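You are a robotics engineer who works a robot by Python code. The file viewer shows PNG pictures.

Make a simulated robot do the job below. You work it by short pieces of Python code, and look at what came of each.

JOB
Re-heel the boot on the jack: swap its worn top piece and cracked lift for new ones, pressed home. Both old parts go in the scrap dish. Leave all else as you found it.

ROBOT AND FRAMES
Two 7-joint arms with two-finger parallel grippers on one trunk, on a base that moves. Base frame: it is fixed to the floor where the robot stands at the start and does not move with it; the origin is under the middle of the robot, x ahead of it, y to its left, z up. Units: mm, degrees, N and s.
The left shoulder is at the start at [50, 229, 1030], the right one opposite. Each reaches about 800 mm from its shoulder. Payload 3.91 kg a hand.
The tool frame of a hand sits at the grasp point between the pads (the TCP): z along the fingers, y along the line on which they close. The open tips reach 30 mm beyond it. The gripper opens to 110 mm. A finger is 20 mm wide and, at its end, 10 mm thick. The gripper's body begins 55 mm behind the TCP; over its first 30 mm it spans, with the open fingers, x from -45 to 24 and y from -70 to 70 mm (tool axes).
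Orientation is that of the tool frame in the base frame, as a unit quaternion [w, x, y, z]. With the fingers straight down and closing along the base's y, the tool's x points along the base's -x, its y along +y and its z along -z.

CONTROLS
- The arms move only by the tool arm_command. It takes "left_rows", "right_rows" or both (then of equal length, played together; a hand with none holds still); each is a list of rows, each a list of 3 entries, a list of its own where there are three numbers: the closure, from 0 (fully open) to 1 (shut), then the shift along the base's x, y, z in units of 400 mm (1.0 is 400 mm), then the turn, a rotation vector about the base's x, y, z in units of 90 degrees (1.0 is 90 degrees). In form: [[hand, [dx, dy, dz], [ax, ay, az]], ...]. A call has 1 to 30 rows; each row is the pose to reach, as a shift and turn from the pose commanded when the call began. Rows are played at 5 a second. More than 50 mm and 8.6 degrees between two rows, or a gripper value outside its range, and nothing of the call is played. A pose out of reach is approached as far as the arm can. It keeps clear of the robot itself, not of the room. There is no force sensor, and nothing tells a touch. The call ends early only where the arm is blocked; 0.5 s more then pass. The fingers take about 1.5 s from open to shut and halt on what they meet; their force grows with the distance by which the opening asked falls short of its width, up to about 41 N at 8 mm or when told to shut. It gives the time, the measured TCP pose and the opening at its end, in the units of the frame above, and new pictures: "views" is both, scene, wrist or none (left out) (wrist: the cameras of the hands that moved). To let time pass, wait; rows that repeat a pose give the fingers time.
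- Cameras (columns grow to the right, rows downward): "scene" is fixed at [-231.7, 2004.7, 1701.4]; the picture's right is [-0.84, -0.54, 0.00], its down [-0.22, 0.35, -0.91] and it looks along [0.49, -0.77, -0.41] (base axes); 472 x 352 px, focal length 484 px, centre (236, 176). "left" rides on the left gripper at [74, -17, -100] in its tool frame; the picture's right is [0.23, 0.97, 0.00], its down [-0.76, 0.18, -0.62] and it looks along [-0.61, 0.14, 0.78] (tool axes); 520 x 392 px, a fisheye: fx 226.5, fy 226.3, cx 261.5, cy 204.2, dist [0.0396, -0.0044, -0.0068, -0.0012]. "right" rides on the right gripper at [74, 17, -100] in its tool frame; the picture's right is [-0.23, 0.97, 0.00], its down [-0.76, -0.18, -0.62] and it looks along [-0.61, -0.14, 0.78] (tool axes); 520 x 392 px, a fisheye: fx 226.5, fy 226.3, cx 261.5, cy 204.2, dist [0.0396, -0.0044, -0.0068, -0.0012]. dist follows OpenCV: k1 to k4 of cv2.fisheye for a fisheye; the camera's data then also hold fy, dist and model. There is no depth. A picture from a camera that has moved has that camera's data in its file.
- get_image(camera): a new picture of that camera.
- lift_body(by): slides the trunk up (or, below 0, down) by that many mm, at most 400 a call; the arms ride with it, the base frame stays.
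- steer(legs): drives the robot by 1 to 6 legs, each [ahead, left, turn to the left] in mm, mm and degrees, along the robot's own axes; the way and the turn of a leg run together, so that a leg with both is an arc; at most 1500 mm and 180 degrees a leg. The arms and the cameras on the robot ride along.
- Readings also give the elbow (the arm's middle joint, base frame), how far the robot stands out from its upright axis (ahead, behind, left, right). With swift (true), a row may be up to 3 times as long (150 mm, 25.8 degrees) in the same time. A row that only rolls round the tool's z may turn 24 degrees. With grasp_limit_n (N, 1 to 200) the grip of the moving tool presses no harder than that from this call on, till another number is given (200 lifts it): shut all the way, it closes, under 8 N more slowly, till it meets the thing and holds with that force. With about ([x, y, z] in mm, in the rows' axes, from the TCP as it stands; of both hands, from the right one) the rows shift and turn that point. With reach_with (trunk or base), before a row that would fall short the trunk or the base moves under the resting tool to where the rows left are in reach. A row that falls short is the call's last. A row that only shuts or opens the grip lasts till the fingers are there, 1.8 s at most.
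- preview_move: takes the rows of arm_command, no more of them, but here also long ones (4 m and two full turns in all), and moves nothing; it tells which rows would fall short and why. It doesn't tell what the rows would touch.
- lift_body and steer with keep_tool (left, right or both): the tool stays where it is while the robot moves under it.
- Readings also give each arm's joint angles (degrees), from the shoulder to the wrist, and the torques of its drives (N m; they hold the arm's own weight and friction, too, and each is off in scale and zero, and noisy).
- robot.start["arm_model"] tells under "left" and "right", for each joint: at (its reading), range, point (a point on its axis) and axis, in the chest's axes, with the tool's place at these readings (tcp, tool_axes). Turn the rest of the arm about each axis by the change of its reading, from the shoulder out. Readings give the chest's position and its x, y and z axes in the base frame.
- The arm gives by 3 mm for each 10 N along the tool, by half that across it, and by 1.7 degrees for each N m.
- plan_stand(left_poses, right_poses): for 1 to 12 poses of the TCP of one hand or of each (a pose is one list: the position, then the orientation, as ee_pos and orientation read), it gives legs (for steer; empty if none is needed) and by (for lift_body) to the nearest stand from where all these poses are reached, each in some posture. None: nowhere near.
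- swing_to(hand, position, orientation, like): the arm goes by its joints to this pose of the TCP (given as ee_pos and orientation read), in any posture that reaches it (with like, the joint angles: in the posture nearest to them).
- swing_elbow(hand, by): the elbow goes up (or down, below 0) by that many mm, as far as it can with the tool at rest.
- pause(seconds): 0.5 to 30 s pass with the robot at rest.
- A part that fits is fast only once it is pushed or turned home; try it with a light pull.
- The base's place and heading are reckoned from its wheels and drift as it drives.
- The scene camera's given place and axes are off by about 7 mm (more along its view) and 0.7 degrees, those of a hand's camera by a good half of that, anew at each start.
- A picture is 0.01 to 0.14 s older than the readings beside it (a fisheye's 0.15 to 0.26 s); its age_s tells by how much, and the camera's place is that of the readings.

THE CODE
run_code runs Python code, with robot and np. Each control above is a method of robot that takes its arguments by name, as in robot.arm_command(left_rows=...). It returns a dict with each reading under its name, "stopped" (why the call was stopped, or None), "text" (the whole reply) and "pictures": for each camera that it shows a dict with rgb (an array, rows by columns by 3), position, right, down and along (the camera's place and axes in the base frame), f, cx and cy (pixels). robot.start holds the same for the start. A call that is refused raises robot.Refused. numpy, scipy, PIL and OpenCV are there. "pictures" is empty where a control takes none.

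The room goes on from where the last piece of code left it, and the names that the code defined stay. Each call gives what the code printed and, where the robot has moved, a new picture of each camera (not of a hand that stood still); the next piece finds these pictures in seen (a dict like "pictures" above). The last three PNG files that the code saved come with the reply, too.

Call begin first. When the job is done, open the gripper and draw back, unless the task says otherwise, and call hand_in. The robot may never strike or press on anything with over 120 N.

Request:
begin()

```text
The code runs in /workdir/runs/start0.
clock: 0.0
left_ee_pos: [263.9, 390.4, 1209.5]
left_orientation: [0.001, 0.0, 1.0, 0.001]
left_width: 109.8
left_joint angles: [16.5, 137.6, 14.4, 90.9, 142.1, -115.2, 12.4]
left_joint torques: [2.23, 4.99, 3.3, -4.54, 0.04, 0.09, 0.04]
left_elbow: [3.1, 433.9, 1258.1]
right_ee_pos: [347.0, 59.4, 1214.3]
right_orientation: [0.0, 0.0, 1.0, 0.0]
right_width: 110.1
right_joint angles: [139.3, -3.9, -85.7, 55.5, -46.3, 115.2, -108.4]
right_joint torques: [12.42, 5.12, 4.66, -3.17, 0.0, 0.04, -0.02]
right_elbow: [250.9, -190.0, 1264.3]
trunk travel left (down, up): [-250.0, 253.0]
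robot x, y, heading: [-0.1, 1.5, 0.1]
stands out: [392.0, 295.0, 502.0, 295.0]
chest position: [-0.6, 0.1, 1028.3]
chest axes: [[1.0, 0.0, 0.0], [0.0, 1.0, 0.0], [0.0, 0.0, 1.0]]
at 0 s; pictures: scene, right, left
```

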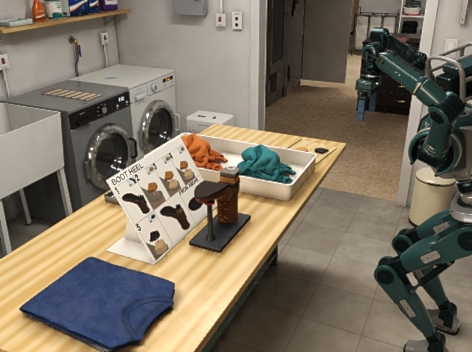

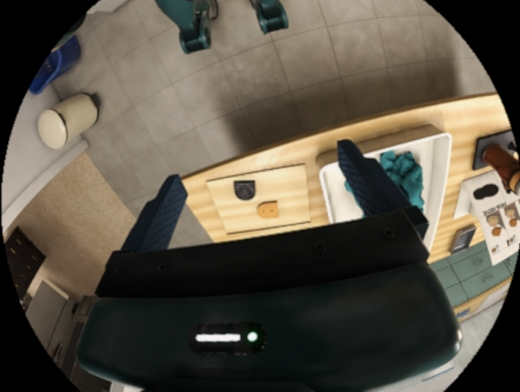

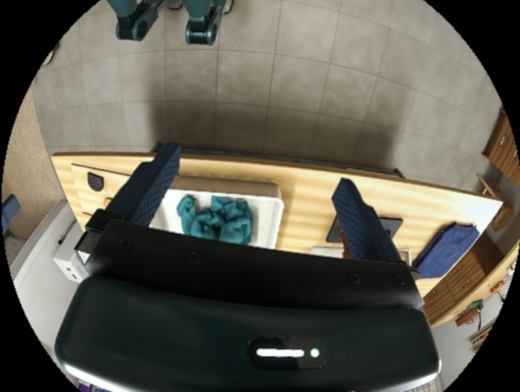

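```python
import numpy as np, cv2, json
from PIL import Image
print(robot.start.keys())
for k,v in robot.start['pictures'].items():
    print(k,{a:(b if a!='rgb' else b.shape) for a,b in v.items()})
print(robot.start['arm_model'])
print(robot.start['text'])
def save(im,name,scale=2,crop=None):
    a=im['rgb'] if isinstance(im,dict) else im
    a=np.asarray(a).astype(np.uint8)
    if crop: a=a[crop[1]:crop[3],crop[0]:crop[2]]
    a=cv2.resize(a,None,fx=scale,fy=scale,interpolation=cv2.INTER_CUBIC)
    Image.fromarray(a).save(name)
P=robot.start['pictures']
save(P['scene'],'a.png',5,(90,110,350,280))
save(P['right'],'b.png',3,(170,90,520,300))
```

```text
dict_keys(['stopped', 'text', 'clock', 'left_ee_pos', 'left_orientation', 'left_width', 'left_joint angles', 'left_joint torques', 'left_elbow', 'right_ee_pos', 'right_orientation', 'right_width', 'right_joint angles', 'right_joint torques', 'right_elbow', 'trunk travel left (down, up)', 'robot x, y, heading', 'stands out', 'chest position', 'chest axes', 'pictures', 'arm_model'])
scene {'position': array([-231.7, 2004.7, 1701.4]), 'right': array([-0.8405, -0.5419,  0.    ]), 'down': array([-0.2232,  0.3462, -0.9112]), 'along': array([ 0.4938, -0.7658, -0.412 ]), 'f': 483.6, 'cx': 236.0, 'cy': 176.0, 'age_s': 0.089, 'rgb': (352, 472, 3)}
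right {'position': array([ 274. ,   76.2, 1314.1]), 'right': array([2.260e-01, 9.741e-01, 3.000e-04]), 'down': array([ 0.7621, -0.177 ,  0.6229]), 'along': array([ 0.6068, -0.1405, -0.7824]), 'f': 226.5, 'cx': 261.5, 'cy': 204.2, 'fy': 226.3, 'dist': array([ 0.0396, -0.0044, -0.0068, -0.0012]), 'model': 'fisheye', 'age_s': 0.181, 'rgb': (392, 520, 3)}
left {'position': array([ 189.9,  372.7, 1311.5]), 'right': array([-2.271e-01,  9.739e-01,  9.000e-04]), 'down': array([0.7607, 0.1768, 0.6245]), 'along': array([ 0.6079,  0.1425, -0.781 ]), 'f': 226.5, 'cx': 261.5, 'cy': 204.2, 'fy': 226.3, 'dist': array([ 0.0396, -0.0044, -0.0068, -0.0012]), 'model': 'fisheye', 'age_s': 0.221, 'rgb': (392, 520, 3)}
{'left': {'at': [16.54, 137.65, 14.44, 90.86, 142.12, -115.17, 12.39], 'range': [[-66.0, 170.0], [-23.0, 147.0], [-147.0, 147.0], [2.0, 144.0], [-164.0, 164.0], [-115.0, 115.0], [-172.0, 172.0]], 'point': [[50.0, 164.6, 0.0], [50.0, 229.0, 0.0], [30.4, 291.7, 65.9], [2.4, 434.2, 228.3], [83.3, 428.9, 283.5], [263.5, 389.3, 370.5], [263.6, 389.3, 315.5]], 'axis': [[0.0, -1.0, 0.0], [0.9586, 0.0, 0.2847], [0.2104, -0.6737, -0.7084], [0.4248, 0.7157, -0.5544], [-0.8836, 0.1944, -0.4261], [-0.2142, -0.9768, -0.0014], [-0.0011, -0.0011, 1.0]], 'slides': [False, False, False, False, False, False, False], 'tcp': [263.7, 389.5, 180.5], 'tool_axes': [[-1.0, -0.0003, -0.0011], [-0.0003, 1.0, 0.0011], [0.0011, 0.0011, -1.0]]}, 'right': {'at': [139.25, -3.91, -85.73, 55.54, -46.34, 115.16, -108.37], 'range': [[-66.0, 170.0], [-23.0, 147.0], [-147.0, 147.0], [2.0, 144.0], [-164.0, 164.0], [-115.0, 115.0], [-172.0, 172.0]], 'point': [[50.0, -164.6, 0.0], [50.0, -229.0, 0.0], [110.6, -222.7, 70.3], [249.9, -188.0, 234.2], [289.1, -115.7, 287.6], [347.4, 59.6, 374.3], [347.4, 59.6, 319.3]], 'axis':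 [[0.0, -1.0, 0.0], [0.7576, 0.0, -0.6527], [0.6512, 0.0682, 0.7558], [-0.7522, -0.0743, 0.6548], [0.2854, 0.8589, 0.4253], [-0.949, 0.3153, 0.0], [0.0, 0.0001, -1.0]], 'slides': [False, False, False, False, False, False, False], 'tcp': [347.4, 59.6, 184.3], 'tool_axes': [[-1.0, 0.0001, 0.0], [0.0001, 1.0, 0.0001], [0.0, 0.0001, -1.0]]}}
clock: 0.0
left_ee_pos: [263.9, 390.4, 1209.5]
left_orientation: [0.001, 0.0, 1.0, 0.001]
left_width: 109.8
left_joint angles: [16.5, 137.6, 14.4, 90.9, 142.1, -115.2, 12.4]
left_joint torques: [2.23, 4.99, 3.3, -4.54, 0.04, 0.09, 0.04]
left_elbow: [3.1, 433.9, 1258.1]
right_ee_pos: [347.0, 59.4, 1214.3]
right_orientation: [0.0, 0.0, 1.0, 0.0]
right_width: 110.1
right_joint angles: [139.3, -3.9, -85.7, 55.5, -46.3, 115.2, -108.4]
right_joint torques: [12.42, 5.12, 4.66, -3.17, 0.0, 0.04, -0.02]
right_elbow: [250.9, -190.0, 1264.3]
trunk travel left (down, up): [-250.0, 253.0]
robot x, y, heading: [-0.1, 1.5, 0.1]
stands out: [392.0, 295.0, 502.0, 295.0]
chest position: [-0.6, 0.1, 1028.3]
chest axes: [[1.0, 0.0, 0.0], [0.0, 1.0, 0.0], [0.0, 0.0, 1.0]]
at 0 s; pictures: a.png, b.png
```

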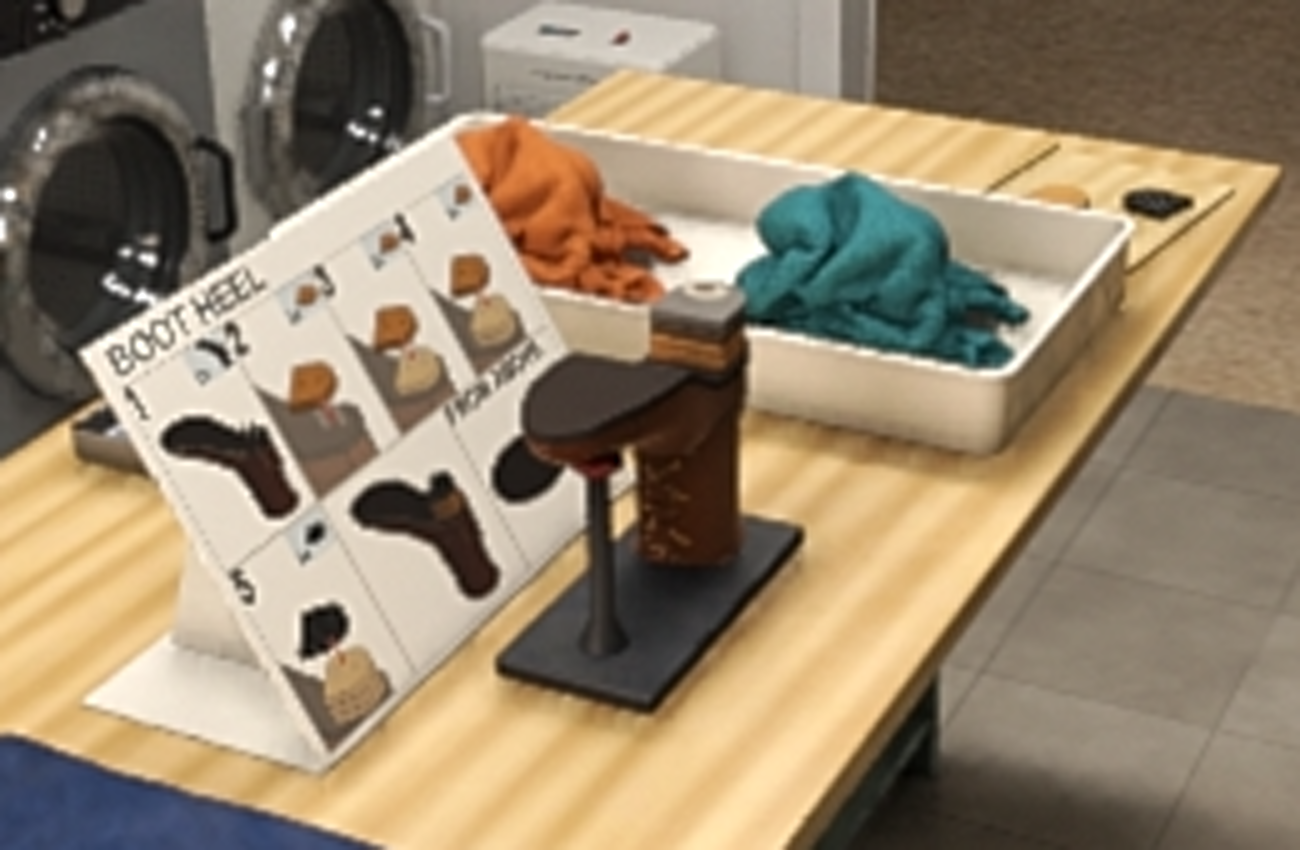

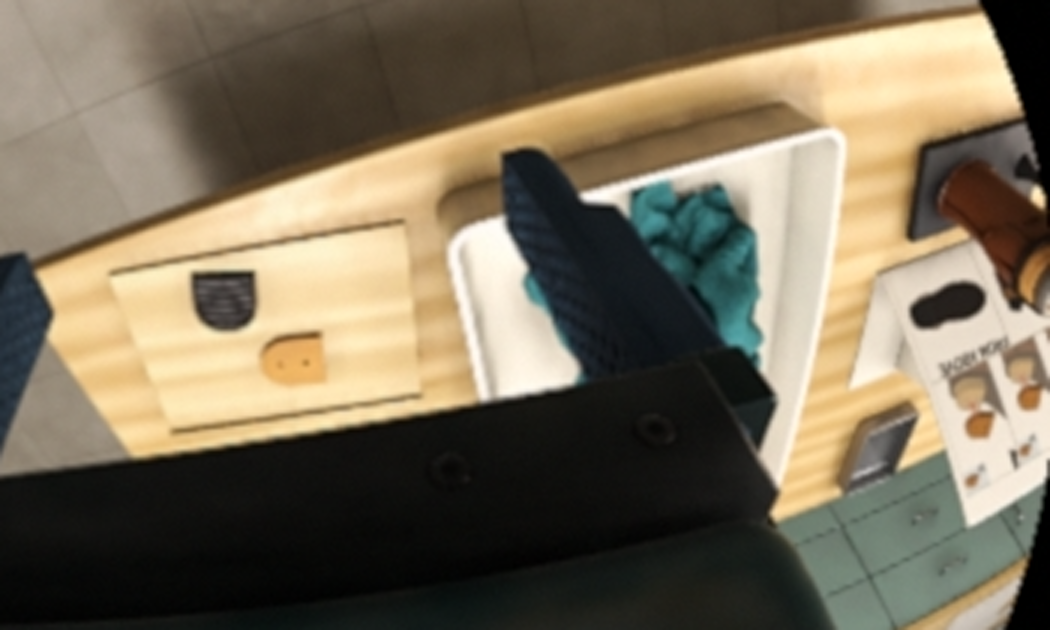

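```python
from scipy.spatial.transform import Rotation as Rot
def ray(im,u,v):
    if im.get('model')=='fisheye':
        K=np.array([[im['f'],0,im['cx']],[0,im['fy'],im['cy']],[0,0,1.]])
        x=(u-im['cx'])/im['f']; y=(v-im['cy'])/im['fy']
        td=np.hypot(x,y); th=td; k=im['dist']
        for _ in range(20):
            f=th*(1+k[0]*th**2+k[1]*th**4+k[2]*th**6+k[3]*th**8)-td
            df=1+3*k[0]*th**2+5*k[1]*th**4+7*k[2]*th**6+9*k[3]*th**8
            th-=f/df
        s=np.sin(th)/td if td>1e-9 else 1
        c=np.array([x*s,y*s,np.cos(th)])
    else:
        c=np.array([(u-im['cx'])/im['f'],(v-im['cy'])/im['f'],1.]); c/=np.linalg.norm(c)
    d=c[0]*np.array(im['right'])+c[1]*np.array(im['down'])+c[2]*np.array(im['along'])
    return np.array(im['position'],float), d/np.linalg.norm(d)
def proj(im,p):
    p=np.asarray(p,float); q=p-np.array(im['position'])
    x=q@np.array(im['right']); y=q@np.array(im['down']); z=q@np.array(im['along'])
    if im.get('model')=='fisheye':
        r=np.hypot(x,y); th=np.arctan2(r,z); k=im['dist']
        td=th*(1+k[0]*th**2+k[1]*th**4+k[2]*th**6+k[3]*th**8)
        s=td/np.maximum(r,1e-9)
        return np.stack([im['cx']+im['f']*x*s, im['cy']+im['fy']*y*s],-1)
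    return np.stack([im['cx']+im['f']*x/z, im['cy']+im['f']*y/z],-1)
def tri(obs):
    A=np.zeros((3,3)); b=np.zeros(3); rs=[]
    for im,u,v in obs:
        o,d=ray(im,u,v); M=np.eye(3)-np.outer(d,d); A+=M; b+=M@o; rs.append((o,d))
    p=np.linalg.solve(A,b)
    return p.round(1),[round(float(np.linalg.norm(np.cross(p-o,d))),1) for o,d in rs]
def onz(im,u,v,z):
    o,d=ray(im,u,v); return (o+d*(z-o[2])/d[2]).round(1)
S,R_,L_=P['scene'],P['right'],P['left']
print('black new',tri([(S,90+1158/5,110+203/5),(R_,170+224/3,90+298/3),(L_,95,181)]))
print('orange new',tri([(S,90+1058/5,110+196/5),(R_,170+294/3,90+360/3)]))
print('table corner',tri([(S,90+1280/5,110+167/5),(L_,52,154)]))
print('heel',tri([(S,90+700/5,110+298/5),(R_,170+1048/3,90+290/3)]))
print('tray corner',tri([(S,90+1000/5,110+375/5),(R_,170+835/3,90+135/3),(L_,283,200)]))
print('jack corner',tri([(S,90+803/5,110+530/5),(R_,170+922/3,90+148/3)]))
print('dish',tri([(S,90+100/5,110+430/5),(R_,170+880/3,90+450/3)]))
```

```text
black new (array([585.7, -35.1, 848.4]), [13.1, 6.3, 8.7])
orange new (array([671.3,   5.6, 852.3]), [12.4, 12.4])
table corner (array([ 516. , -179.5,  857. ]), [13.6, 13.6])
heel (array([ 614.4,  720. , 1020.4]), [10.8, 10.8])
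tray corner (array([496.1, 486.6, 898.3]), [10.0, 8.6, 10.2])
jack corner (array([557.4, 673.3, 836.7]), [6.9, 6.9])
dish (array([1093.6,  845. ,  828.2]), [22.0, 22.0])
at 0 s; pictures: none, as the robot has not moved
```

```python
for uv in [(52,154),(150,153),(280,163),(400,178),(503,200)]:
    print(uv,onz(L_,*uv,845))
for uv in [(346,143),(300,213),(250,280),(205,345),(212,124),(110,190),(0,260)]:
    print('S',uv,onz(S,*uv,845))
for n,uv in dict(cardbl=(325,768),cardbr=(640,490),cardfoot=(85,700),dish=(75,455),j1=(500,672),j2=(655,712),j3=(803,545),tray=(1000,455),shirt=(0,735)).items():
    print(n,onz(S,90+uv[0]/5,110+uv[1]/5,845))
save(L_,'a.png',2)
save(S,'b.png',3)
```

```text
(52, 154) [ 508.  -188.7  845. ]
(150, 153) [459.8 160.  845. ]
(280, 163) [423.7 471.8 845. ]
(400, 178) [379.8 802.  845. ]
(503, 200) [ 307.1 1418.2  845. ]
S (346, 143) [ 546.4 -229.7  845. ]
S (300, 213) [418.1 562.8 845. ]
S (250, 280) [ 362.  1008.7  845. ]
S (205, 345) [ 319.  1289.4  845. ]
S (212, 124) [1294.2 -112.   845. ]
S (110, 190) [1148.2  804.1  845. ]
S (0, 260) [1067.6 1342.1  845. ]
cardbl [ 650.1 1096.   845. ]
cardbr [693.6 694.2 845. ]
cardfoot [ 830.4 1122.1  845. ]
dish [1092.6  883.4  845. ]
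j1 [626.8 951.3 845. ]
j2 [514.8 935.2 845. ]
j3 [547.5 699.5 845. ]
tray [492.8 496.7 845. ]
shirt [ 845.5 1179.3  845. ]
at 0 s; pictures: a.png, b.png
```

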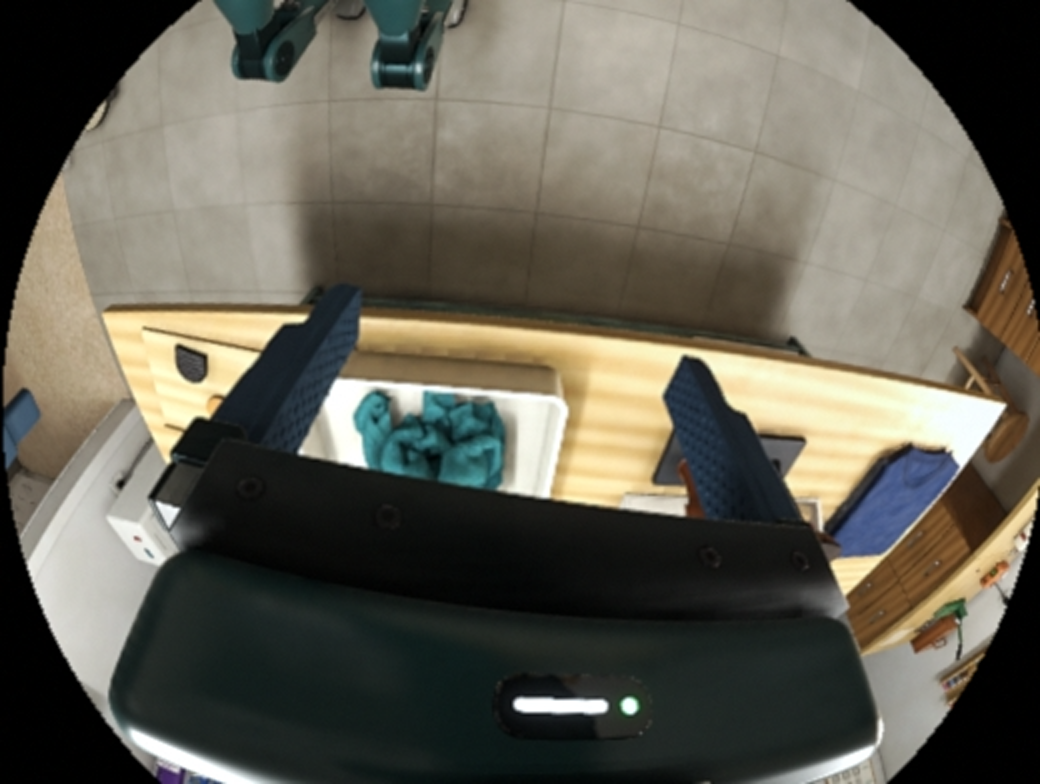

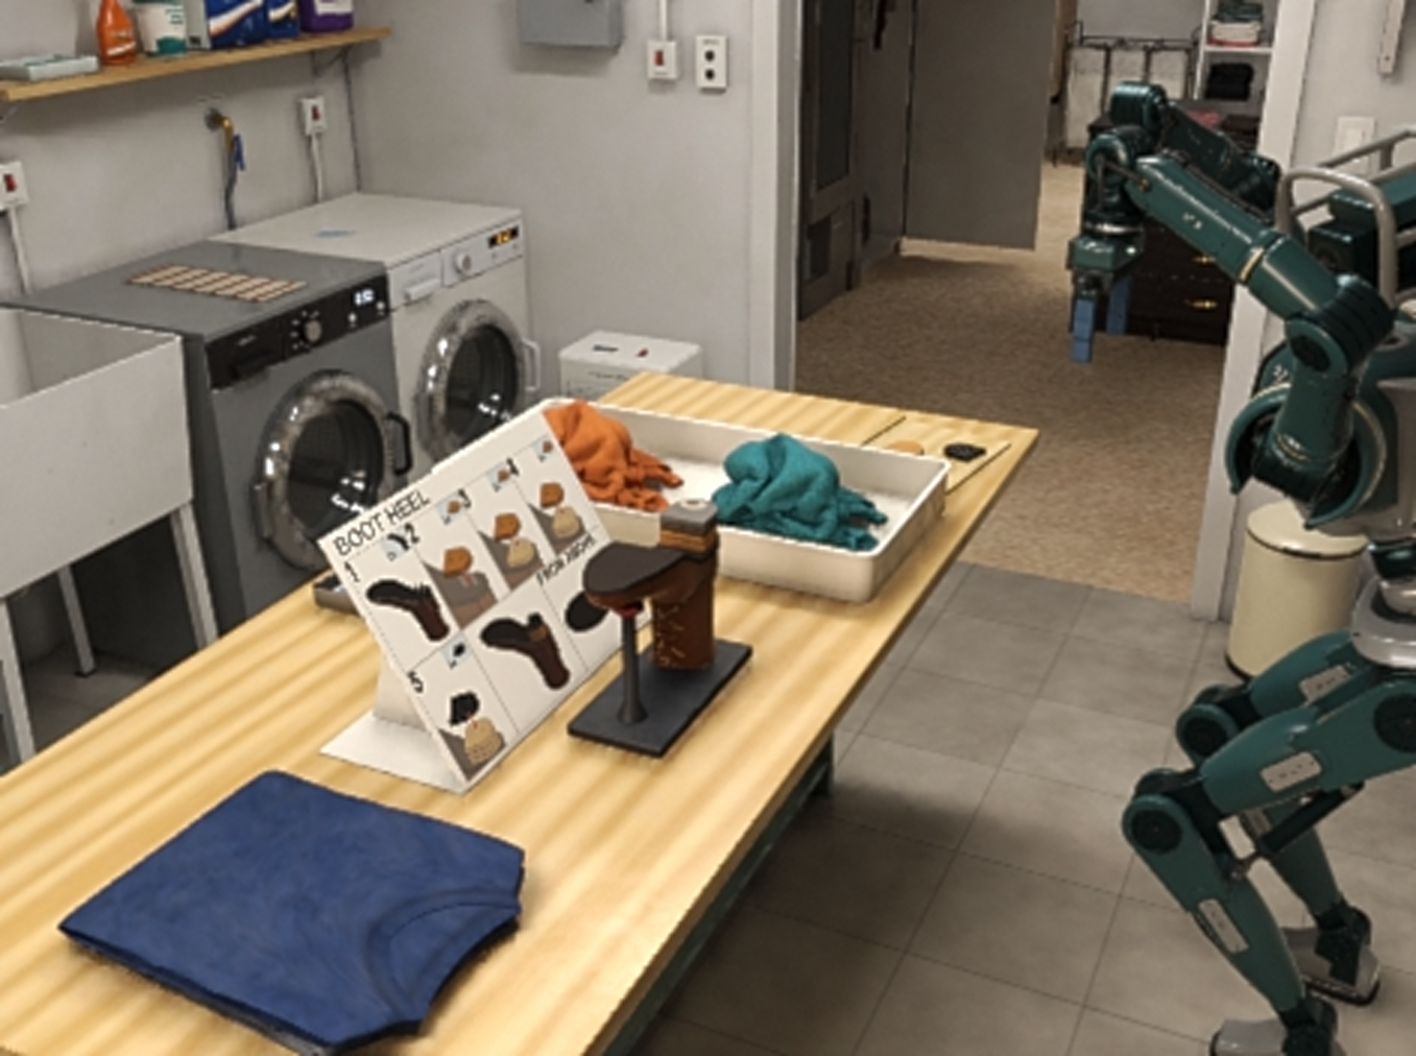

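```python
ST={}
def upd(r):
    for k,v in r.items():
        if k not in('pictures','text'): ST[k]=v
    if r.get('stopped'): print('STOPPED:',r['stopped'])
    return r
upd(robot.start)
def q2R(q): return Rot.from_quat([q[1],q[2],q[3],q[0]])
def R2q(R):
    q=R.as_quat(); return [float(q[3]),float(q[0]),float(q[1]),float(q[2])]
def pose(h): return np.array(ST[h+'_ee_pos'],float), q2R(ST[h+'_orientation'])
CMD={}; GR={'left':0.,'right':0.}
def sync(h=None):
    for k in ([h] if h else ['left','right']): CMD[k]=pose(k)
sync()
def mkrows(h,p,R,g,step,astep,hold=0):
    p0,R0=CMD[h]
    dp=np.asarray(p,float)-p0; rv=(R*R0.inv()).as_rotvec(degrees=True)
    n=max(1,int(np.ceil(np.linalg.norm(dp)/step)),int(np.ceil(np.linalg.norm(rv)/astep)))
    return dp,rv,n
def move(h,p=None,R=None,g=None,step=35,astep=7,hold=0,views='none',quiet=False,**kw):
    p0,R0=CMD[h]
    if p is None: p=p0
    if R is None: R=R0
    if g is not None: GR[h]=g
    p=np.asarray(p,float)
    dp,rv,n=mkrows(h,p,R,g,step,astep)
    done=0
    while done<n:
        m=min(n-done,30-hold)
        rows=[[GR[h],list(dp*(i+1)/n/400),list(rv*(i+1)/n/90)] for i in range(m)]
        if done+m==n: rows+= [rows[-1]]*hold
        r=upd(robot.arm_command(**{h+'_rows':rows},views=views,**kw))
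        done+=m
        CMD[h]=(p0+dp*done/n, Rot.from_rotvec(rv*done/n,degrees=True)*R0)
        if r.get('stopped'):
            print(r['text']); sync(h); break
    pm,Rm=pose(h)
    if not quiet: print(h,'at',pm,'err',(pm-p).round(1),'rot err',(Rm*R.inv()).as_rotvec(degrees=True).round(1),'w',ST[h+'_width'],'J',ST[h+'_joint angles'],'t',ST['clock'])
    return r
def preview(h,p,R):
    p0,R0=CMD[h]
    dp=np.asarray(p,float)-p0; rv=(R*R0.inv()).as_rotvec(degrees=True)
    r=robot.preview_move(**{h+'_rows':[[GR[h],list(dp/400),list(rv/90)]]})
    print(r['text']); return r
DOWN=Rot.from_matrix(np.diag([-1.,1,-1]))
def ori(yaw=0,tilt=0,roll=0):
    # tilt: fingers lean toward heading yaw; roll: about the tool z
    return Rot.from_euler('z',yaw,degrees=True)*Rot.from_euler('y',-tilt,degrees=True)*DOWN*Rot.from_euler('z',roll,degrees=True)
def img(c):
    r=robot.get_image(camera=c); return r['pictures'][c]
def steer(legs,**kw):
    r=upd(robot.steer(legs=legs,**kw)); sync(); print(r['text']); return r
print(ori(0,40).as_matrix().round(2))
r=steer([[-60,0,7.2],[0,600,0]])
```

```text
[[-0.77  0.    0.64]
 [ 0.    1.    0.  ]
 [-0.64  0.   -0.77]]
STOPPED: stopped in leg 1: the robot was blocked (the scanner: something stands in the base's way); the commanded pose is now the measured one
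clock: 3.4
left_ee_pos: [176.9, 410.7, 1211.2]
left_orientation: [0.0, -0.051, 0.999, 0.001]
left_width: 109.8
left_joint angles: [16.5, 137.6, 14.4, 90.9, 142.1, -115.2, 12.4]
left_joint torques: [2.34, 4.99, 3.34, -4.64, 0.05, 0.1, 0.05]
left_elbow: [-86.3, 431.7, 1257.5]
right_ee_pos: [293.6, 91.2, 1214.2]
right_orientation: [0.001, -0.05, 0.999, -0.001]
right_width: 110.1
right_joint angles: [139.3, -3.9, -85.7, 55.5, -46.3, 115.2, -108.4]
right_joint torques: [12.74, 5.1, 4.7, -3.14, 0.0, -0.01, -0.01]
right_elbow: [219.0, -162.3, 1263.4]
trunk travel left (down, up): [-250.0, 253.0]
robot x, y, heading: [-49.0, -3.8, 6.0]
stands out: [392.0, 295.0, 502.0, 295.0]
chest position: [-46.6, -1.8, 1030.2]
chest axes: [[0.995, 0.1003, 0.0], [-0.1003, 0.995, 0.0], [0.0, 0.0, 1.0]]
stopped in leg 1: the robot was blocked (the scanner: something stands in the base's way); the commanded pose is now the measured one
at 3 s; pictures: scene, right, left
```

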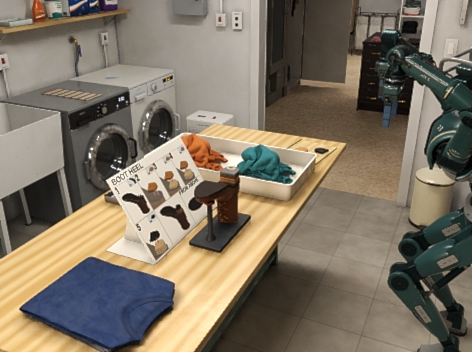

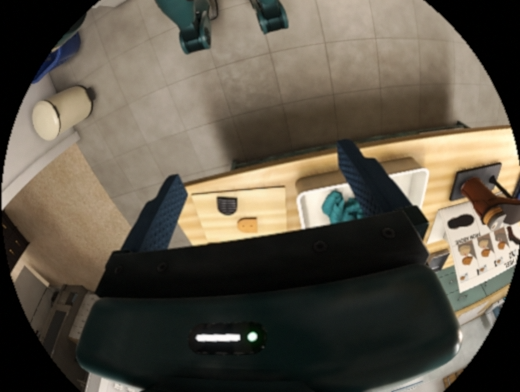

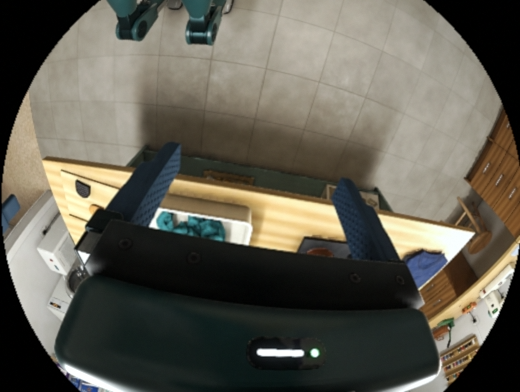

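```python
p,R=CMD['left']
move('left',p,ori(6+130,0),astep=8)
a=img('left'); save(a,'a.png',2)
```

```text
left at [ 177.8  412.9 1209.9] err [ 0.9  2.2 -1.3] rot err [0.  0.4 0.1] w 109.8 J [17.0, 139.5, 11.9, 90.8, 143.4, -114.1, 141.0] t 7.2
at 7 s; pictures: scene, left, a.png
```

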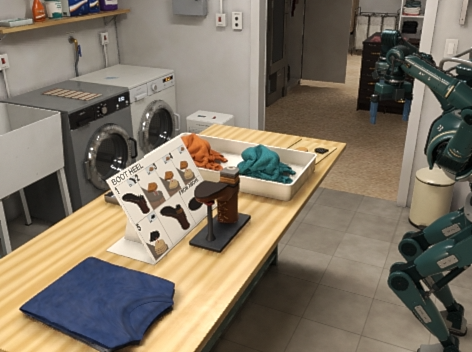

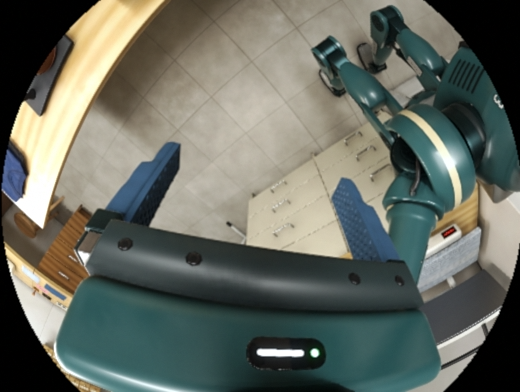

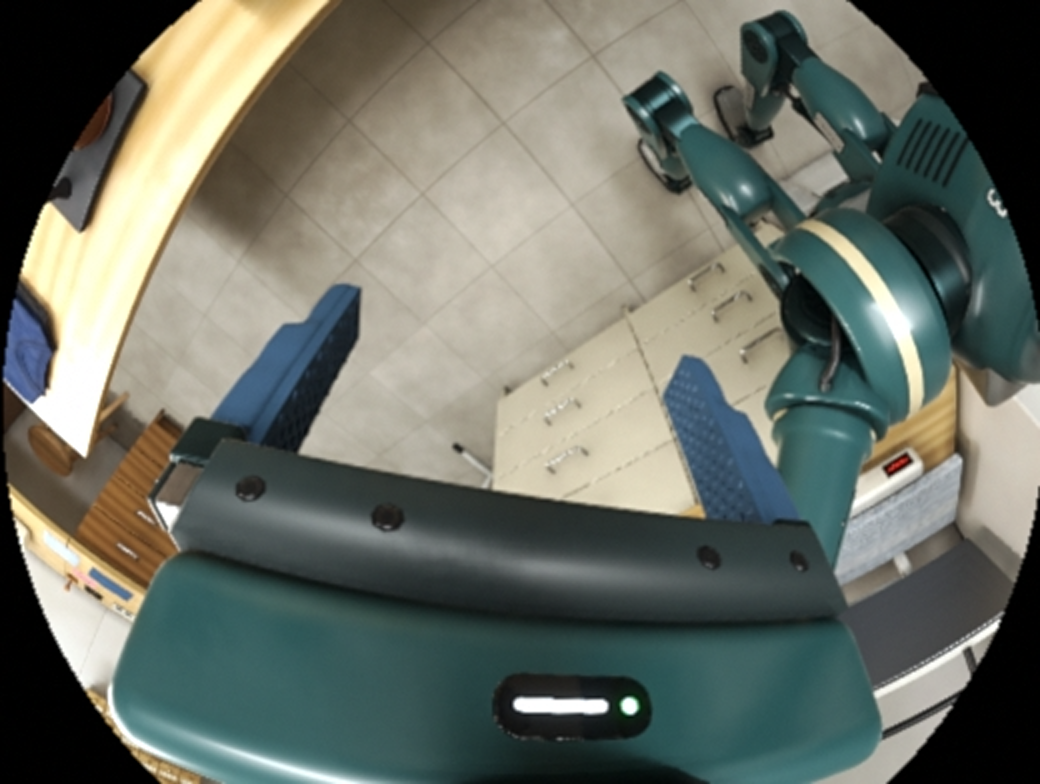

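```python
for uv in [(507,390),(628,310),(760,235),(457,447)]:
    print(uv,onz(a,uv[0]/2,uv[1]/2,0),onz(a,uv[0]/2,uv[1]/2,80))
for uv in [(335,0),(200,180),(88,455)]:
    print('table',uv,onz(a,uv[0]/2,uv[1]/2,845))
print(onz(a,690/2,512/2,850))
```

```text
(507, 390) [-564.1  909.1    0. ] [-514.9  876.4   80. ]
(628, 310) [-489.   402.1    0. ] [-444.4  400.4   80. ]
(760, 235) [-446.6  -94.9    0. ] [-404.6  -66.3   80. ]
(457, 447) [-701.6 1231.4    0. ] [-644.1 1179.    80. ]
table (335, 0) [429.4 463.1 845. ]
table (200, 180) [388.3 705.3 845. ]
table (88, 455) [ 279.1 1408.2  845. ]
[-421.2  429.7  850. ]
at 7 s; pictures: none, as the robot has not moved
```

```python
p,R=CMD['left']
move('left',p,ori(6,0),astep=8)
r=steer([[100,0,1.3],[0,560,0]])
```

```text
left at [ 175.2  411.  1211.6] err [-1.7  0.3  0.4] rot err [-0.1 -0.2 -0.3] w 109.8 J [16.7, 137.4, 14.5, 91.0, 142.2, -115.2, 12.5] t 11.0
clock: 16.9
left_ee_pos: [191.3, 978.1, 1210.7]
left_orientation: [0.002, -0.065, 0.998, -0.002]
left_width: 109.8
left_joint angles: [16.7, 137.4, 14.5, 91.0, 142.2, -115.2, 12.8]
left_joint torques: [2.3, 5.14, 3.35, -4.53, 0.07, 0.09, 0.05]
left_elbow: [-72.0, 989.7, 1256.6]
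right_ee_pos: [316.4, 660.8, 1214.2]
right_orientation: [0.001, -0.063, 0.998, 0.0]
right_width: 110.1
right_joint angles: [139.2, -3.9, -85.7, 55.7, -46.3, 115.1, -108.3]
right_joint torques: [12.65, 5.1, 4.69, -3.09, -0.05, 0.08, -0.02]
right_elbow: [254.1, 406.1, 1261.8]
trunk travel left (down, up): [-251.0, 252.0]
robot x, y, heading: [-20.8, 555.5, 7.3]
stands out: [392.0, 295.0, 504.0, 295.0]
chest position: [-21.5, 558.8, 1031.0]
chest axes: [[0.9922, 0.1249, 0.0], [-0.1249, 0.9922, -0.0008], [-0.0001, 0.0008, 1.0]]
at 17 s; pictures: scene, right, left
```

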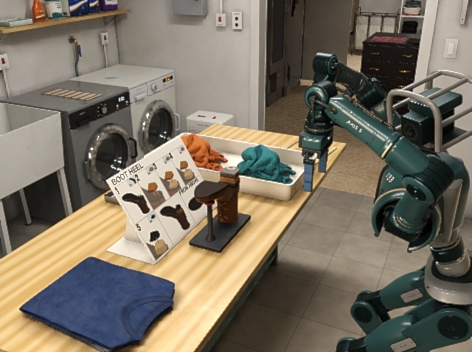

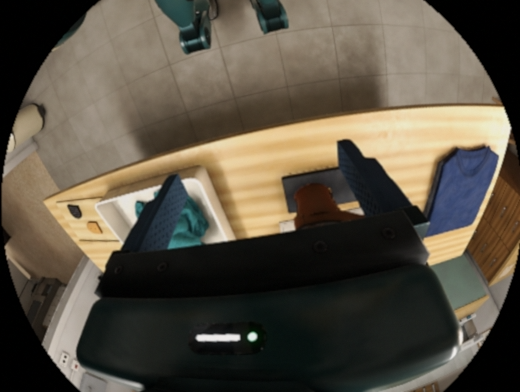

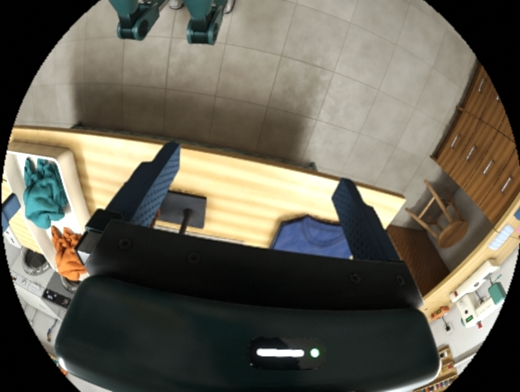

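```python
def lift(by,**kw):
    r=upd(robot.lift_body(by=by,**kw)); sync(); print('chest',ST['chest position'],ST['trunk travel left (down, up)']); return r
lift(200)
preview('left',[480,880,1230],ori(7,42))
move('left',[480,880,1230],ori(7,42))
a=img('left')
def saverot(im,name,scale=3,crop=None):
    x=im['rgb']
    if crop: x=x[crop[1]:crop[3],crop[0]:crop[2]]
    save(np.ascontiguousarray(x[::-1,::-1]),name,scale)
saverot(a,'a.png',3,(60,0,460,260))
```

```text
chest [-20.4, 558.0, 1228.6] [-451.0, 52.0]
every row is in reach
left at [ 478.2  878.  1232.9] err [-1.8 -2.   2.9] rot err [ 0.   0.1 -0.1] w 109.8 J [-28.0, 135.9, 36.6, 108.8, 92.8, -48.7, 56.4] t 23.2
at 23 s; pictures: scene, right, left, a.png
```

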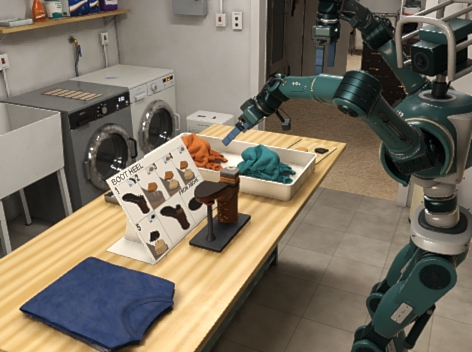

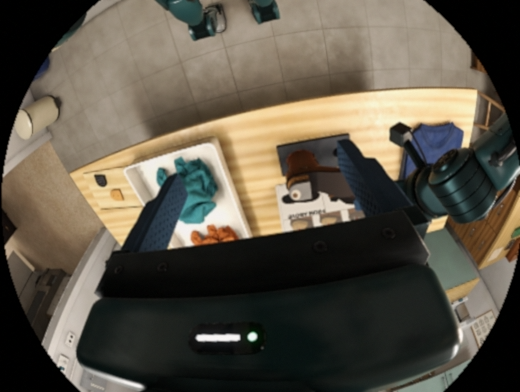

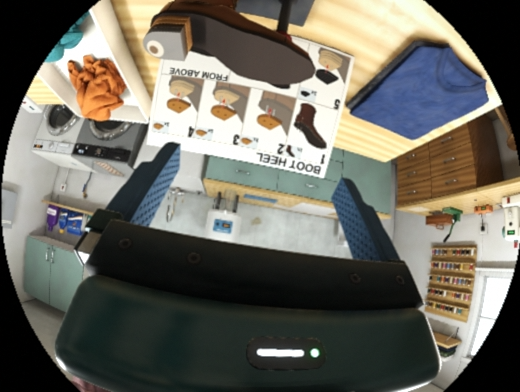

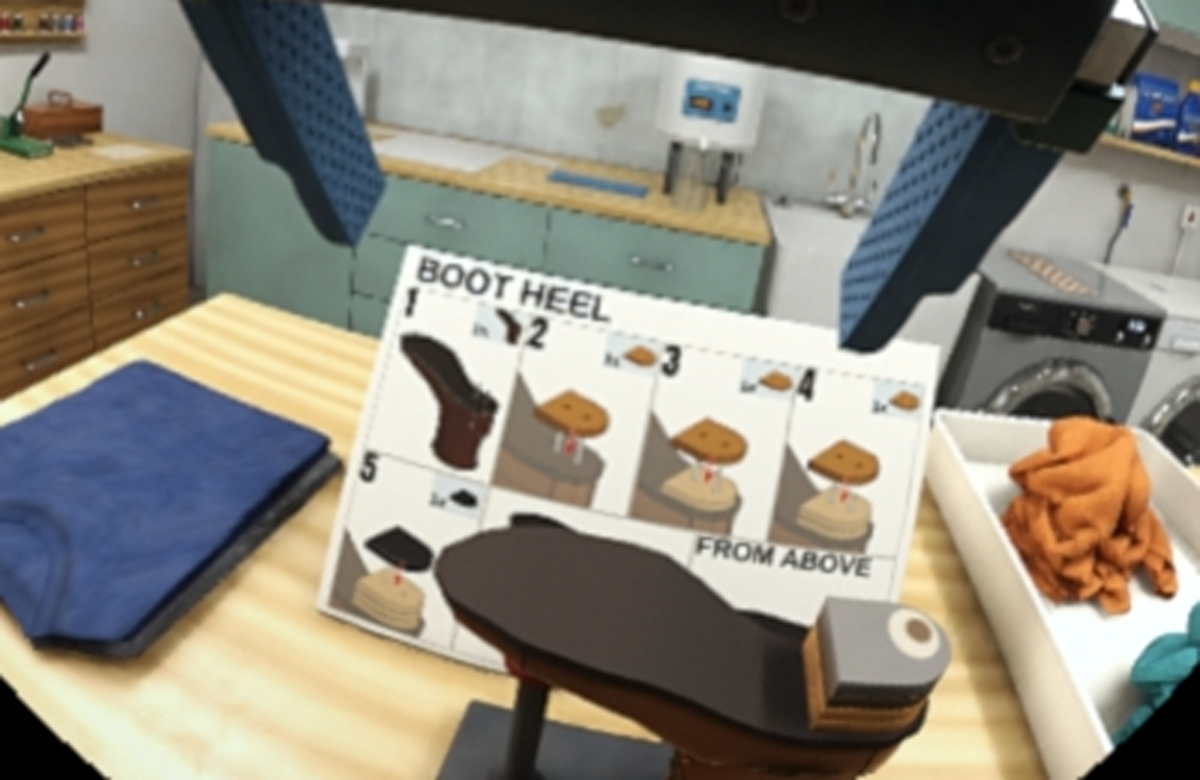

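```python
def unrot(u,v,scale,crop):
    # coords in a saverot picture -> original pixel
    return crop[2]-1-((u+.5)/scale-.5), crop[3]-1-((v+.5)/scale-.5)
cr=(60,0,460,260)
L1=a; R1=seen['right']
print('card TL',tri([(L1,*unrot(410,245,3,cr)),(S,318/3,541/3)]))
print('card TR',tri([(L1,*unrot(940,348,3,cr)),(S,543/3,408/3)]))
print('card BL',tri([(L1,*unrot(318,608,3,cr)),(S,466/3,793/3)]))
print('heel spot',tri([(L1,*unrot(917,633,3,cr)),(R1,295,194.5),(S,90+706/5,110+290/5)]))
print('heel spot',tri([(L1,*unrot(917,633,3,cr)),(R1,295,194.5)]))
saverot(L1,'a.png',6,(130,0,370,190))
```

```text
card TL (array([ 810.6, 1107.7, 1086.4]), [4.2, 4.2])
card TR (array([ 857.1,  691.1, 1089.5]), [8.1, 8.1])
card BL (array([ 656.2, 1086.5,  832.8]), [2.1, 2.1])
heel spot (array([ 608. ,  724.2, 1031. ]), [5.1, 7.7, 9.1])
heel spot (array([ 614. ,  722.6, 1017.5]), [3.4, 3.4])
at 23 s; pictures: a.png
```

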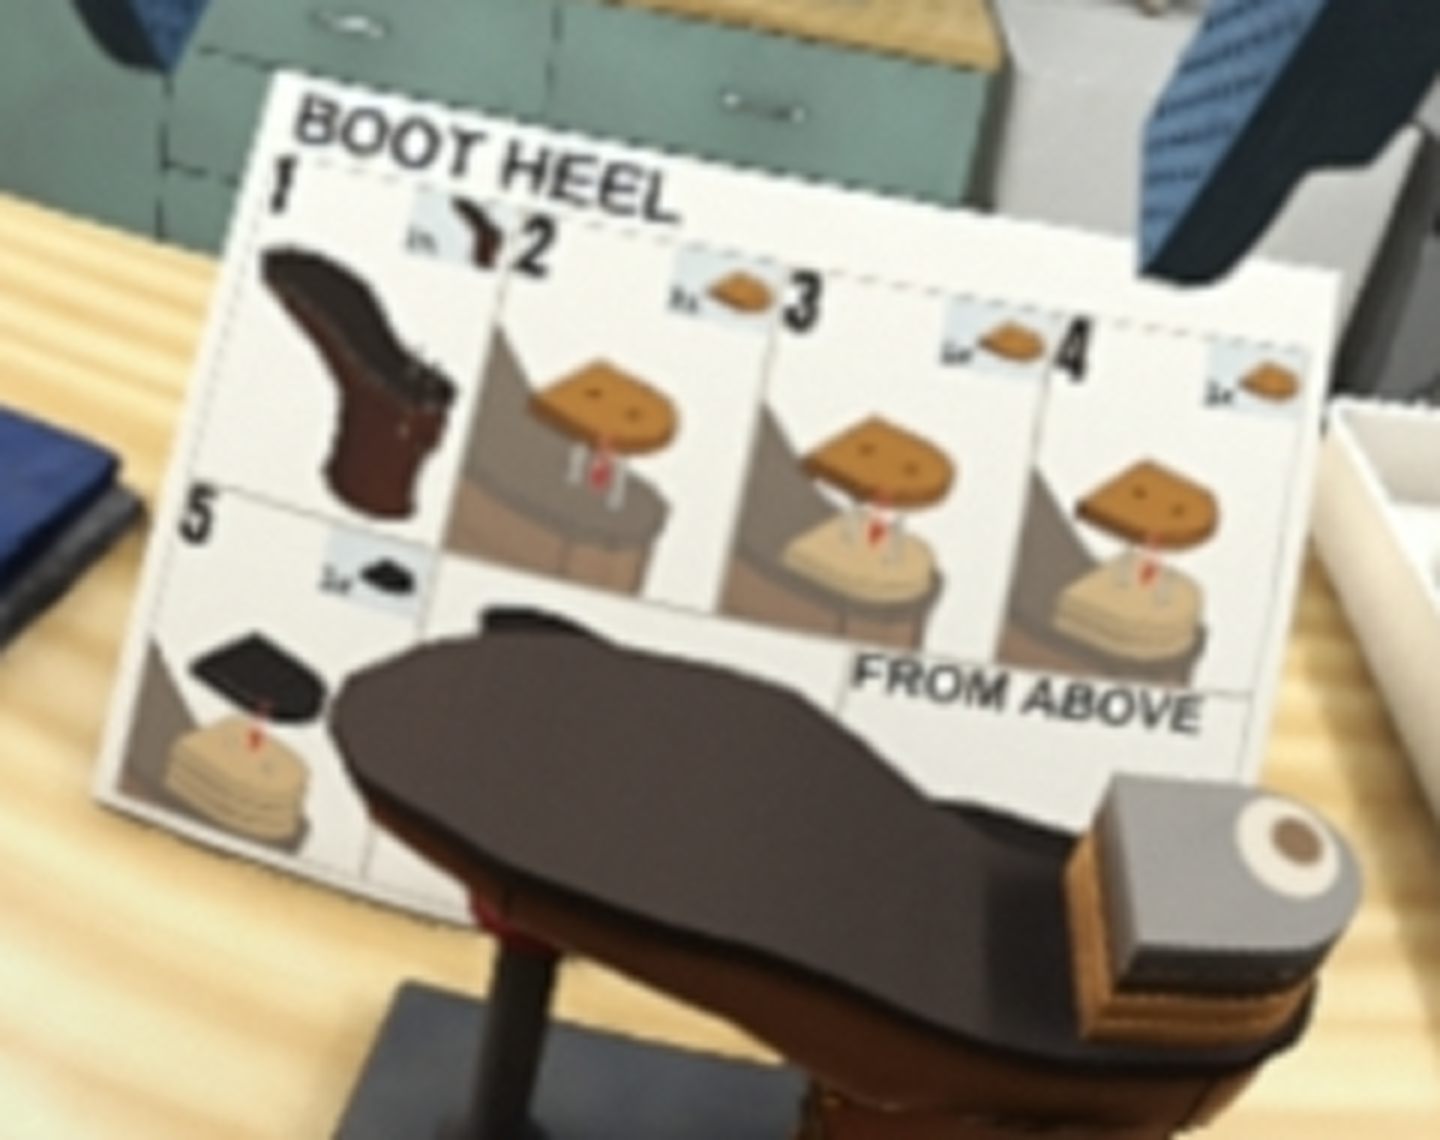

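```python
move('left',[500,725,1090],ori(7,62))
L2=img('left'); saverot(L2,'a.png',5,(140,0,400,200))
```

```text
left at [ 495.1  743.2 1108.2] err [-4.9 18.2 18.2] rot err [-0.1  2.1 -0.2] w 109.8 J [-66.1, 147.1, 57.8, 119.8, 33.6, -68.4, 107.6] t 24.9
at 25 s; pictures: scene, left, a.png
```

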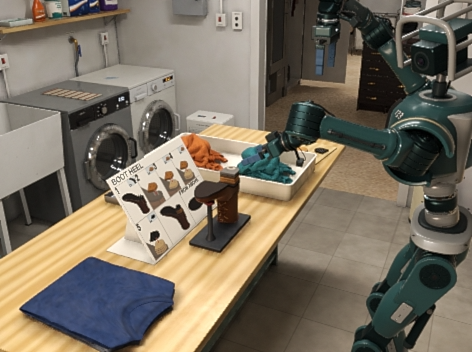

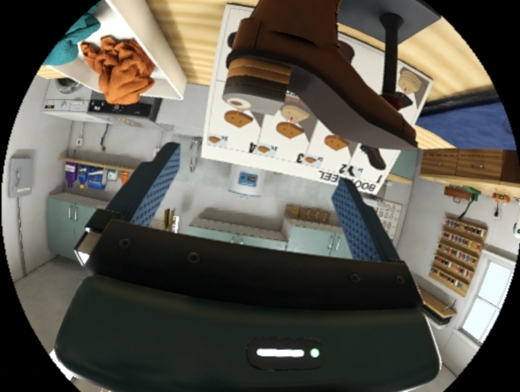

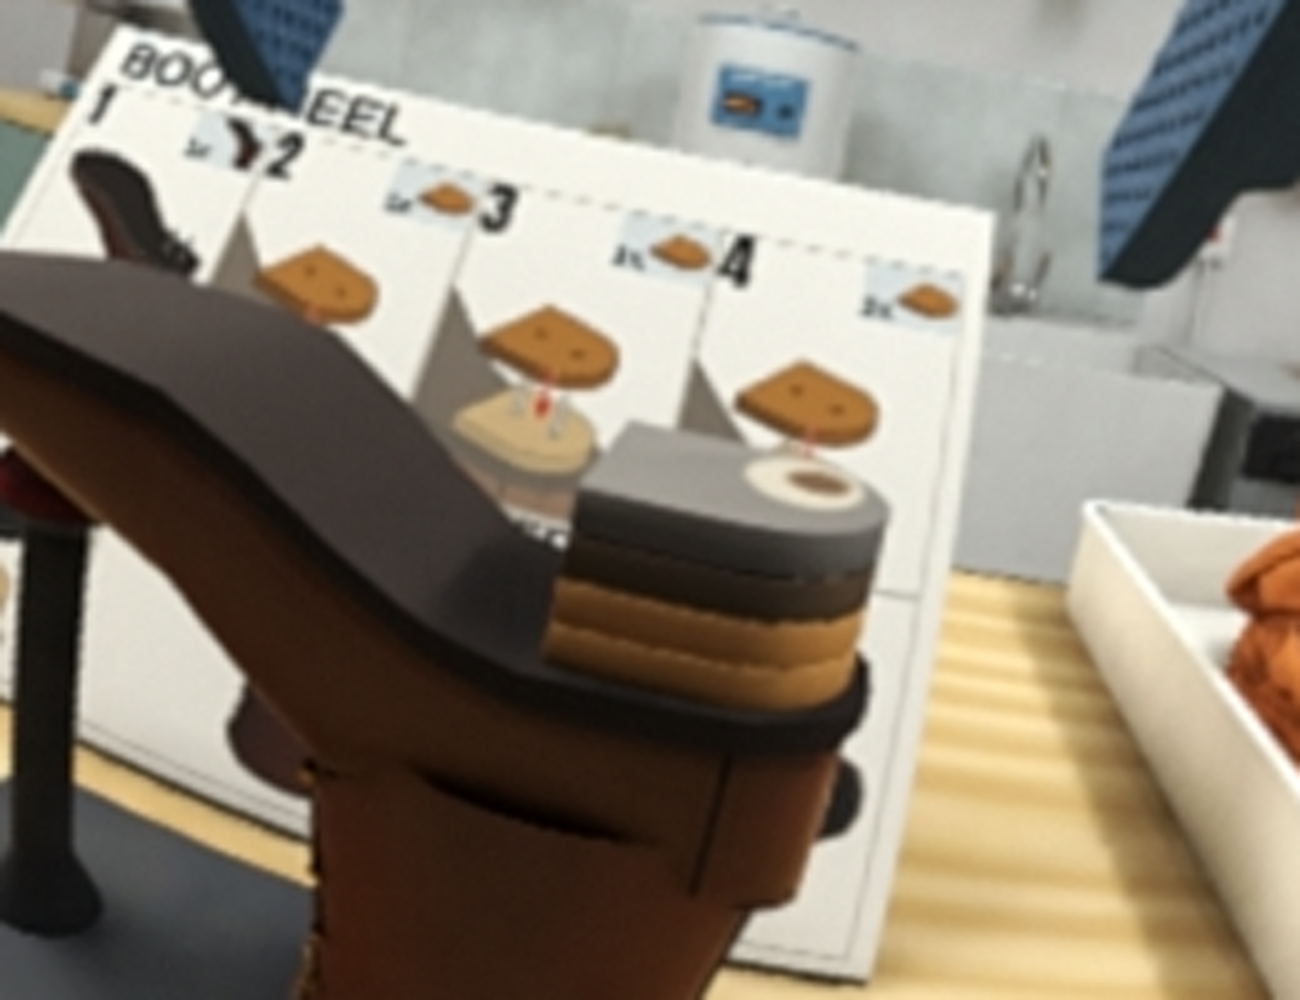

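```python
from scipy.optimize import least_squares
AM=robot.start['arm_model']
def fk_chest(h,J):
    m=AM[h]; R=np.eye(3); t=np.zeros(3); el=None
    for i in range(7):
        ax=np.array(m['axis'][i]); ax=ax/np.linalg.norm(ax); pt=np.array(m['point'][i])
        if i==3: el=R@pt+t
        Ri=Rot.from_rotvec(ax*np.radians(J[i]-m['at'][i])).as_matrix()
        t=t+R@(pt-Ri@pt); R=R@Ri
    return R@np.array(m['tcp'])+t, R@np.array(m['tool_axes']).T, el
def chest():
    return np.array(ST['chest position'],float), np.array(ST['chest axes'],float).T
def fk(h,J,ch=None):
    c,C=ch or chest(); p,R,e=fk_chest(h,J); return c+C@p, C@R, c+C@e
for h in ['left','right']:
    p,R,e=fk(h,ST[h+'_joint angles']); print(p.round(1),ST[h+'_ee_pos'],(Rot.from_matrix(R)*pose(h)[1].inv()).as_rotvec(degrees=True).round(1),e.round(0),ST[h+'_elbow'])
def ik(h,p,R,ch=None,n=14,seed=0,like=None,show=5):
    rg=np.array(AM[h]['range']); mid=rg.mean(1); half=(rg[:,1]-rg[:,0])/2
    rs=np.random.RandomState(seed); out=[]
    def f(J):
        pp,RR,_=fk(h,J,ch)
        reg=3*((J-mid)/half)**3 if like is None else 0.01*(J-np.array(like))
        return np.r_[pp-p,5*(Rot.from_matrix(RR)*R.inv()).as_rotvec(degrees=True),reg]
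    for k in range(n if like is None else 1):
        J0=mid+half*rs.uniform(-.7,.7,7) if like is None else np.clip(like,rg[:,0]+.1,rg[:,1]-.1)
        s=least_squares(f,J0,bounds=(rg[:,0],rg[:,1]),max_nfev=60)
        e=np.linalg.norm(s.fun[:6]); 
        if not any(np.abs(s.x-o[1]).max()<10 for o in out): out.append((s.cost,s.x,e))
    out.sort(key=lambda o:o[0])
    for o in out[:show]: print('  J',o[1].round(0),'err',round(o[2],1),'margin',(half-np.abs(o[1]-mid)).min().round(0),'elbow',fk(h,o[1],ch)[2].round(0))
    return out[0][1]
sync('left')
move('left',[470,800,1230],ori(7,35))
ik('left',np.array([560,740,1150.]),ori(7,20))
```

```text
[ 495.   741.5 1108.5] [495.1, 743.2, 1108.2] [-0.   0.1 -0. ] [ 229.  975. 1330.] [229.5, 975.4, 1331.0]
[ 315.2  659.3 1414.4] [314.2, 659.3, 1413.6] [-0.  -0.   0.1] [ 251.  401. 1465.] [248.7, 402.0, 1465.6]
left at [ 472.8  800.1 1229.9] err [ 2.8  0.1 -0.1] rot err [ 0.1  0.  -0. ] w 109.8 J [-47.6, 137.9, 65.9, 106.8, 89.9, -70.1, 63.4] t 26.2
  J [103.  23. -93.  75.  86. -83.  52.] err 0.0 margin 32.0 elbow [ 270.  928. 1298.]
  J [ 97.  23. -82.  75.  77. -89.  51.] err 0.2 margin 26.0 elbow [ 276.  928. 1267.]
  J [ 107.   23.  -99.   75.  -90.   80. -128.] err 0.0 margin 35.0 elbow [ 267.  926. 1312.]
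  J [  64.  -23.    9.   74.  -25. -115.   -2.] err 7.5 margin 0.0 elbow [ 279.  706. 1123.]
  J [ 64. -23.  12.  75. 153. 115. 172.] err 23.5 margin 0.0 elbow [ 279.  707. 1123.]
at 26 s; pictures: scene, left
```

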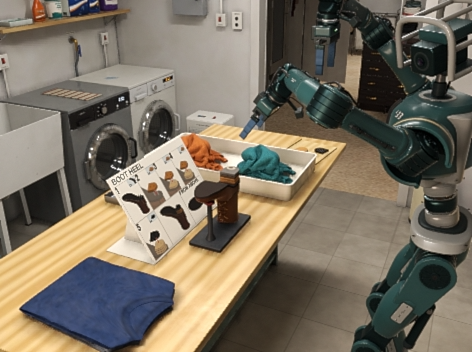

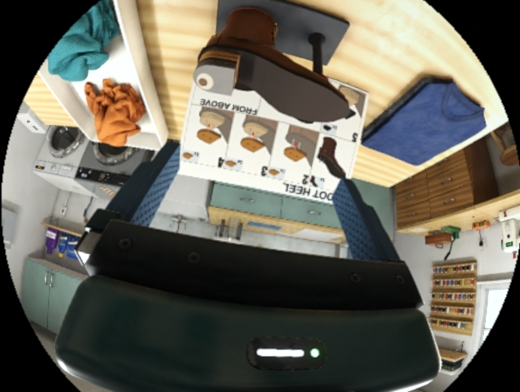

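```python
def swing(h,p,R,like=None):
    kw={} if like is None else {'like':[float(x) for x in like]}
    r=upd(robot.swing_to(hand=h,position=[float(x) for x in p],orientation=R2q(R),**kw)); CMD[h]=(np.array(p,float),R)
    if r.get('stopped'): sync(h)
    print(h,'swung',ST[h+'_ee_pos'],ST[h+'_joint angles'],ST['clock']); return r
pL=np.array([430,900,1340.]); RL=ori(7,35)
move('left',pL,RL)
J=ik('left',pL,RL,like=[103,23,-93,75,86,-83,52])
swing('left',pL,RL,J)
ik('right',np.array([620,500,1380.]),ori(25,35))
preview('right',[620,500,1380.],ori(25,35))
```

```text
left at [ 431.6  900.7 1339.2] err [ 1.6  0.7 -0.8] rot err [ 0.1  0.1 -0. ] w 109.8 J [-36.1, 126.0, 69.4, 98.4, 100.3, -83.4, 41.6] t 28.1
  J [122.  55. -81.  99.  89. -97.  43.] err 0.0 margin 18.0 elbow [ 130. 1053. 1335.]
Traceback (most recent call last):
  File "code12", line 10, in <module>
    swing('left',pL,RL,J)
    ~~~~~^^^^^^^^^^^^^^^^
  File "code12", line 4, in swing
    r=upd(robot.swing_to(hand=h,position=[float(x) for x in p],orientation=R2q(R),**kw)); CMD[h]=(np.array(p,float),R)
          ~~~~~~~~~~~~~~^^^^^^^^^^^^^^^^^^^^^^^^^^^^^^^^^^^^^^^^^^^^^^^^^^^^^^^^^^^^^^^
Refused: it found no way there; nothing moved
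at 28 s; pictures: scene, left
```

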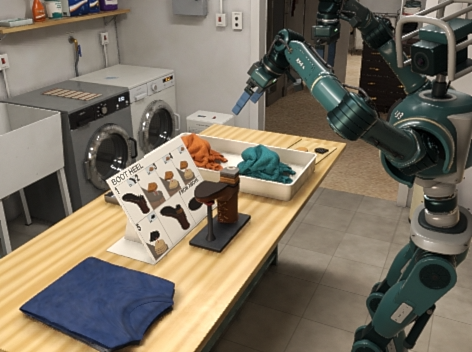

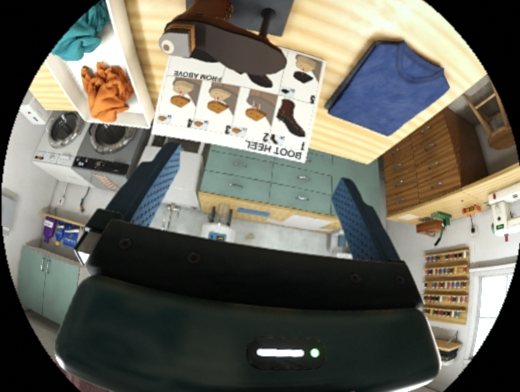

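```python
for J in ([-36,126,69,98,100,-83,42],[-36,95,69,95,95,-70,42],[35,90,0,95,95,-70,42],[110,80,-77,95,95,-70,42],[115,55,-81,99,89,-80,43]):
    p,R,e=fk('left',J); print(J,p.round(0),R[:,2].round(2),e.round(0))
```

```text
[-36, 126, 69, 98, 100, -83, 42] [ 434.  904. 1340.] [ 0.57  0.07 -0.82] [  91. 1044. 1385.]
[-36, 95, 69, 95, 95, -70, 42] [ 398. 1099. 1309.] [ 0.79 -0.01 -0.61] [  -6. 1100. 1262.]
[35, 90, 0, 95, 95, -70, 42] [ 378. 1123. 1304.] [ 0.82 -0.01 -0.58] [ -22. 1101. 1241.]
[110, 80, -77, 95, 95, -70, 42] [ 430. 1053. 1304.] [ 0.78 -0.11 -0.61] [  29. 1099. 1259.]
[115, 55, -81, 99, 89, -80, 43] [ 476.  864. 1311.] [ 0.66 -0.11 -0.75] [ 143. 1053. 1315.]
at 28 s; pictures: none, as the robot has not moved
```

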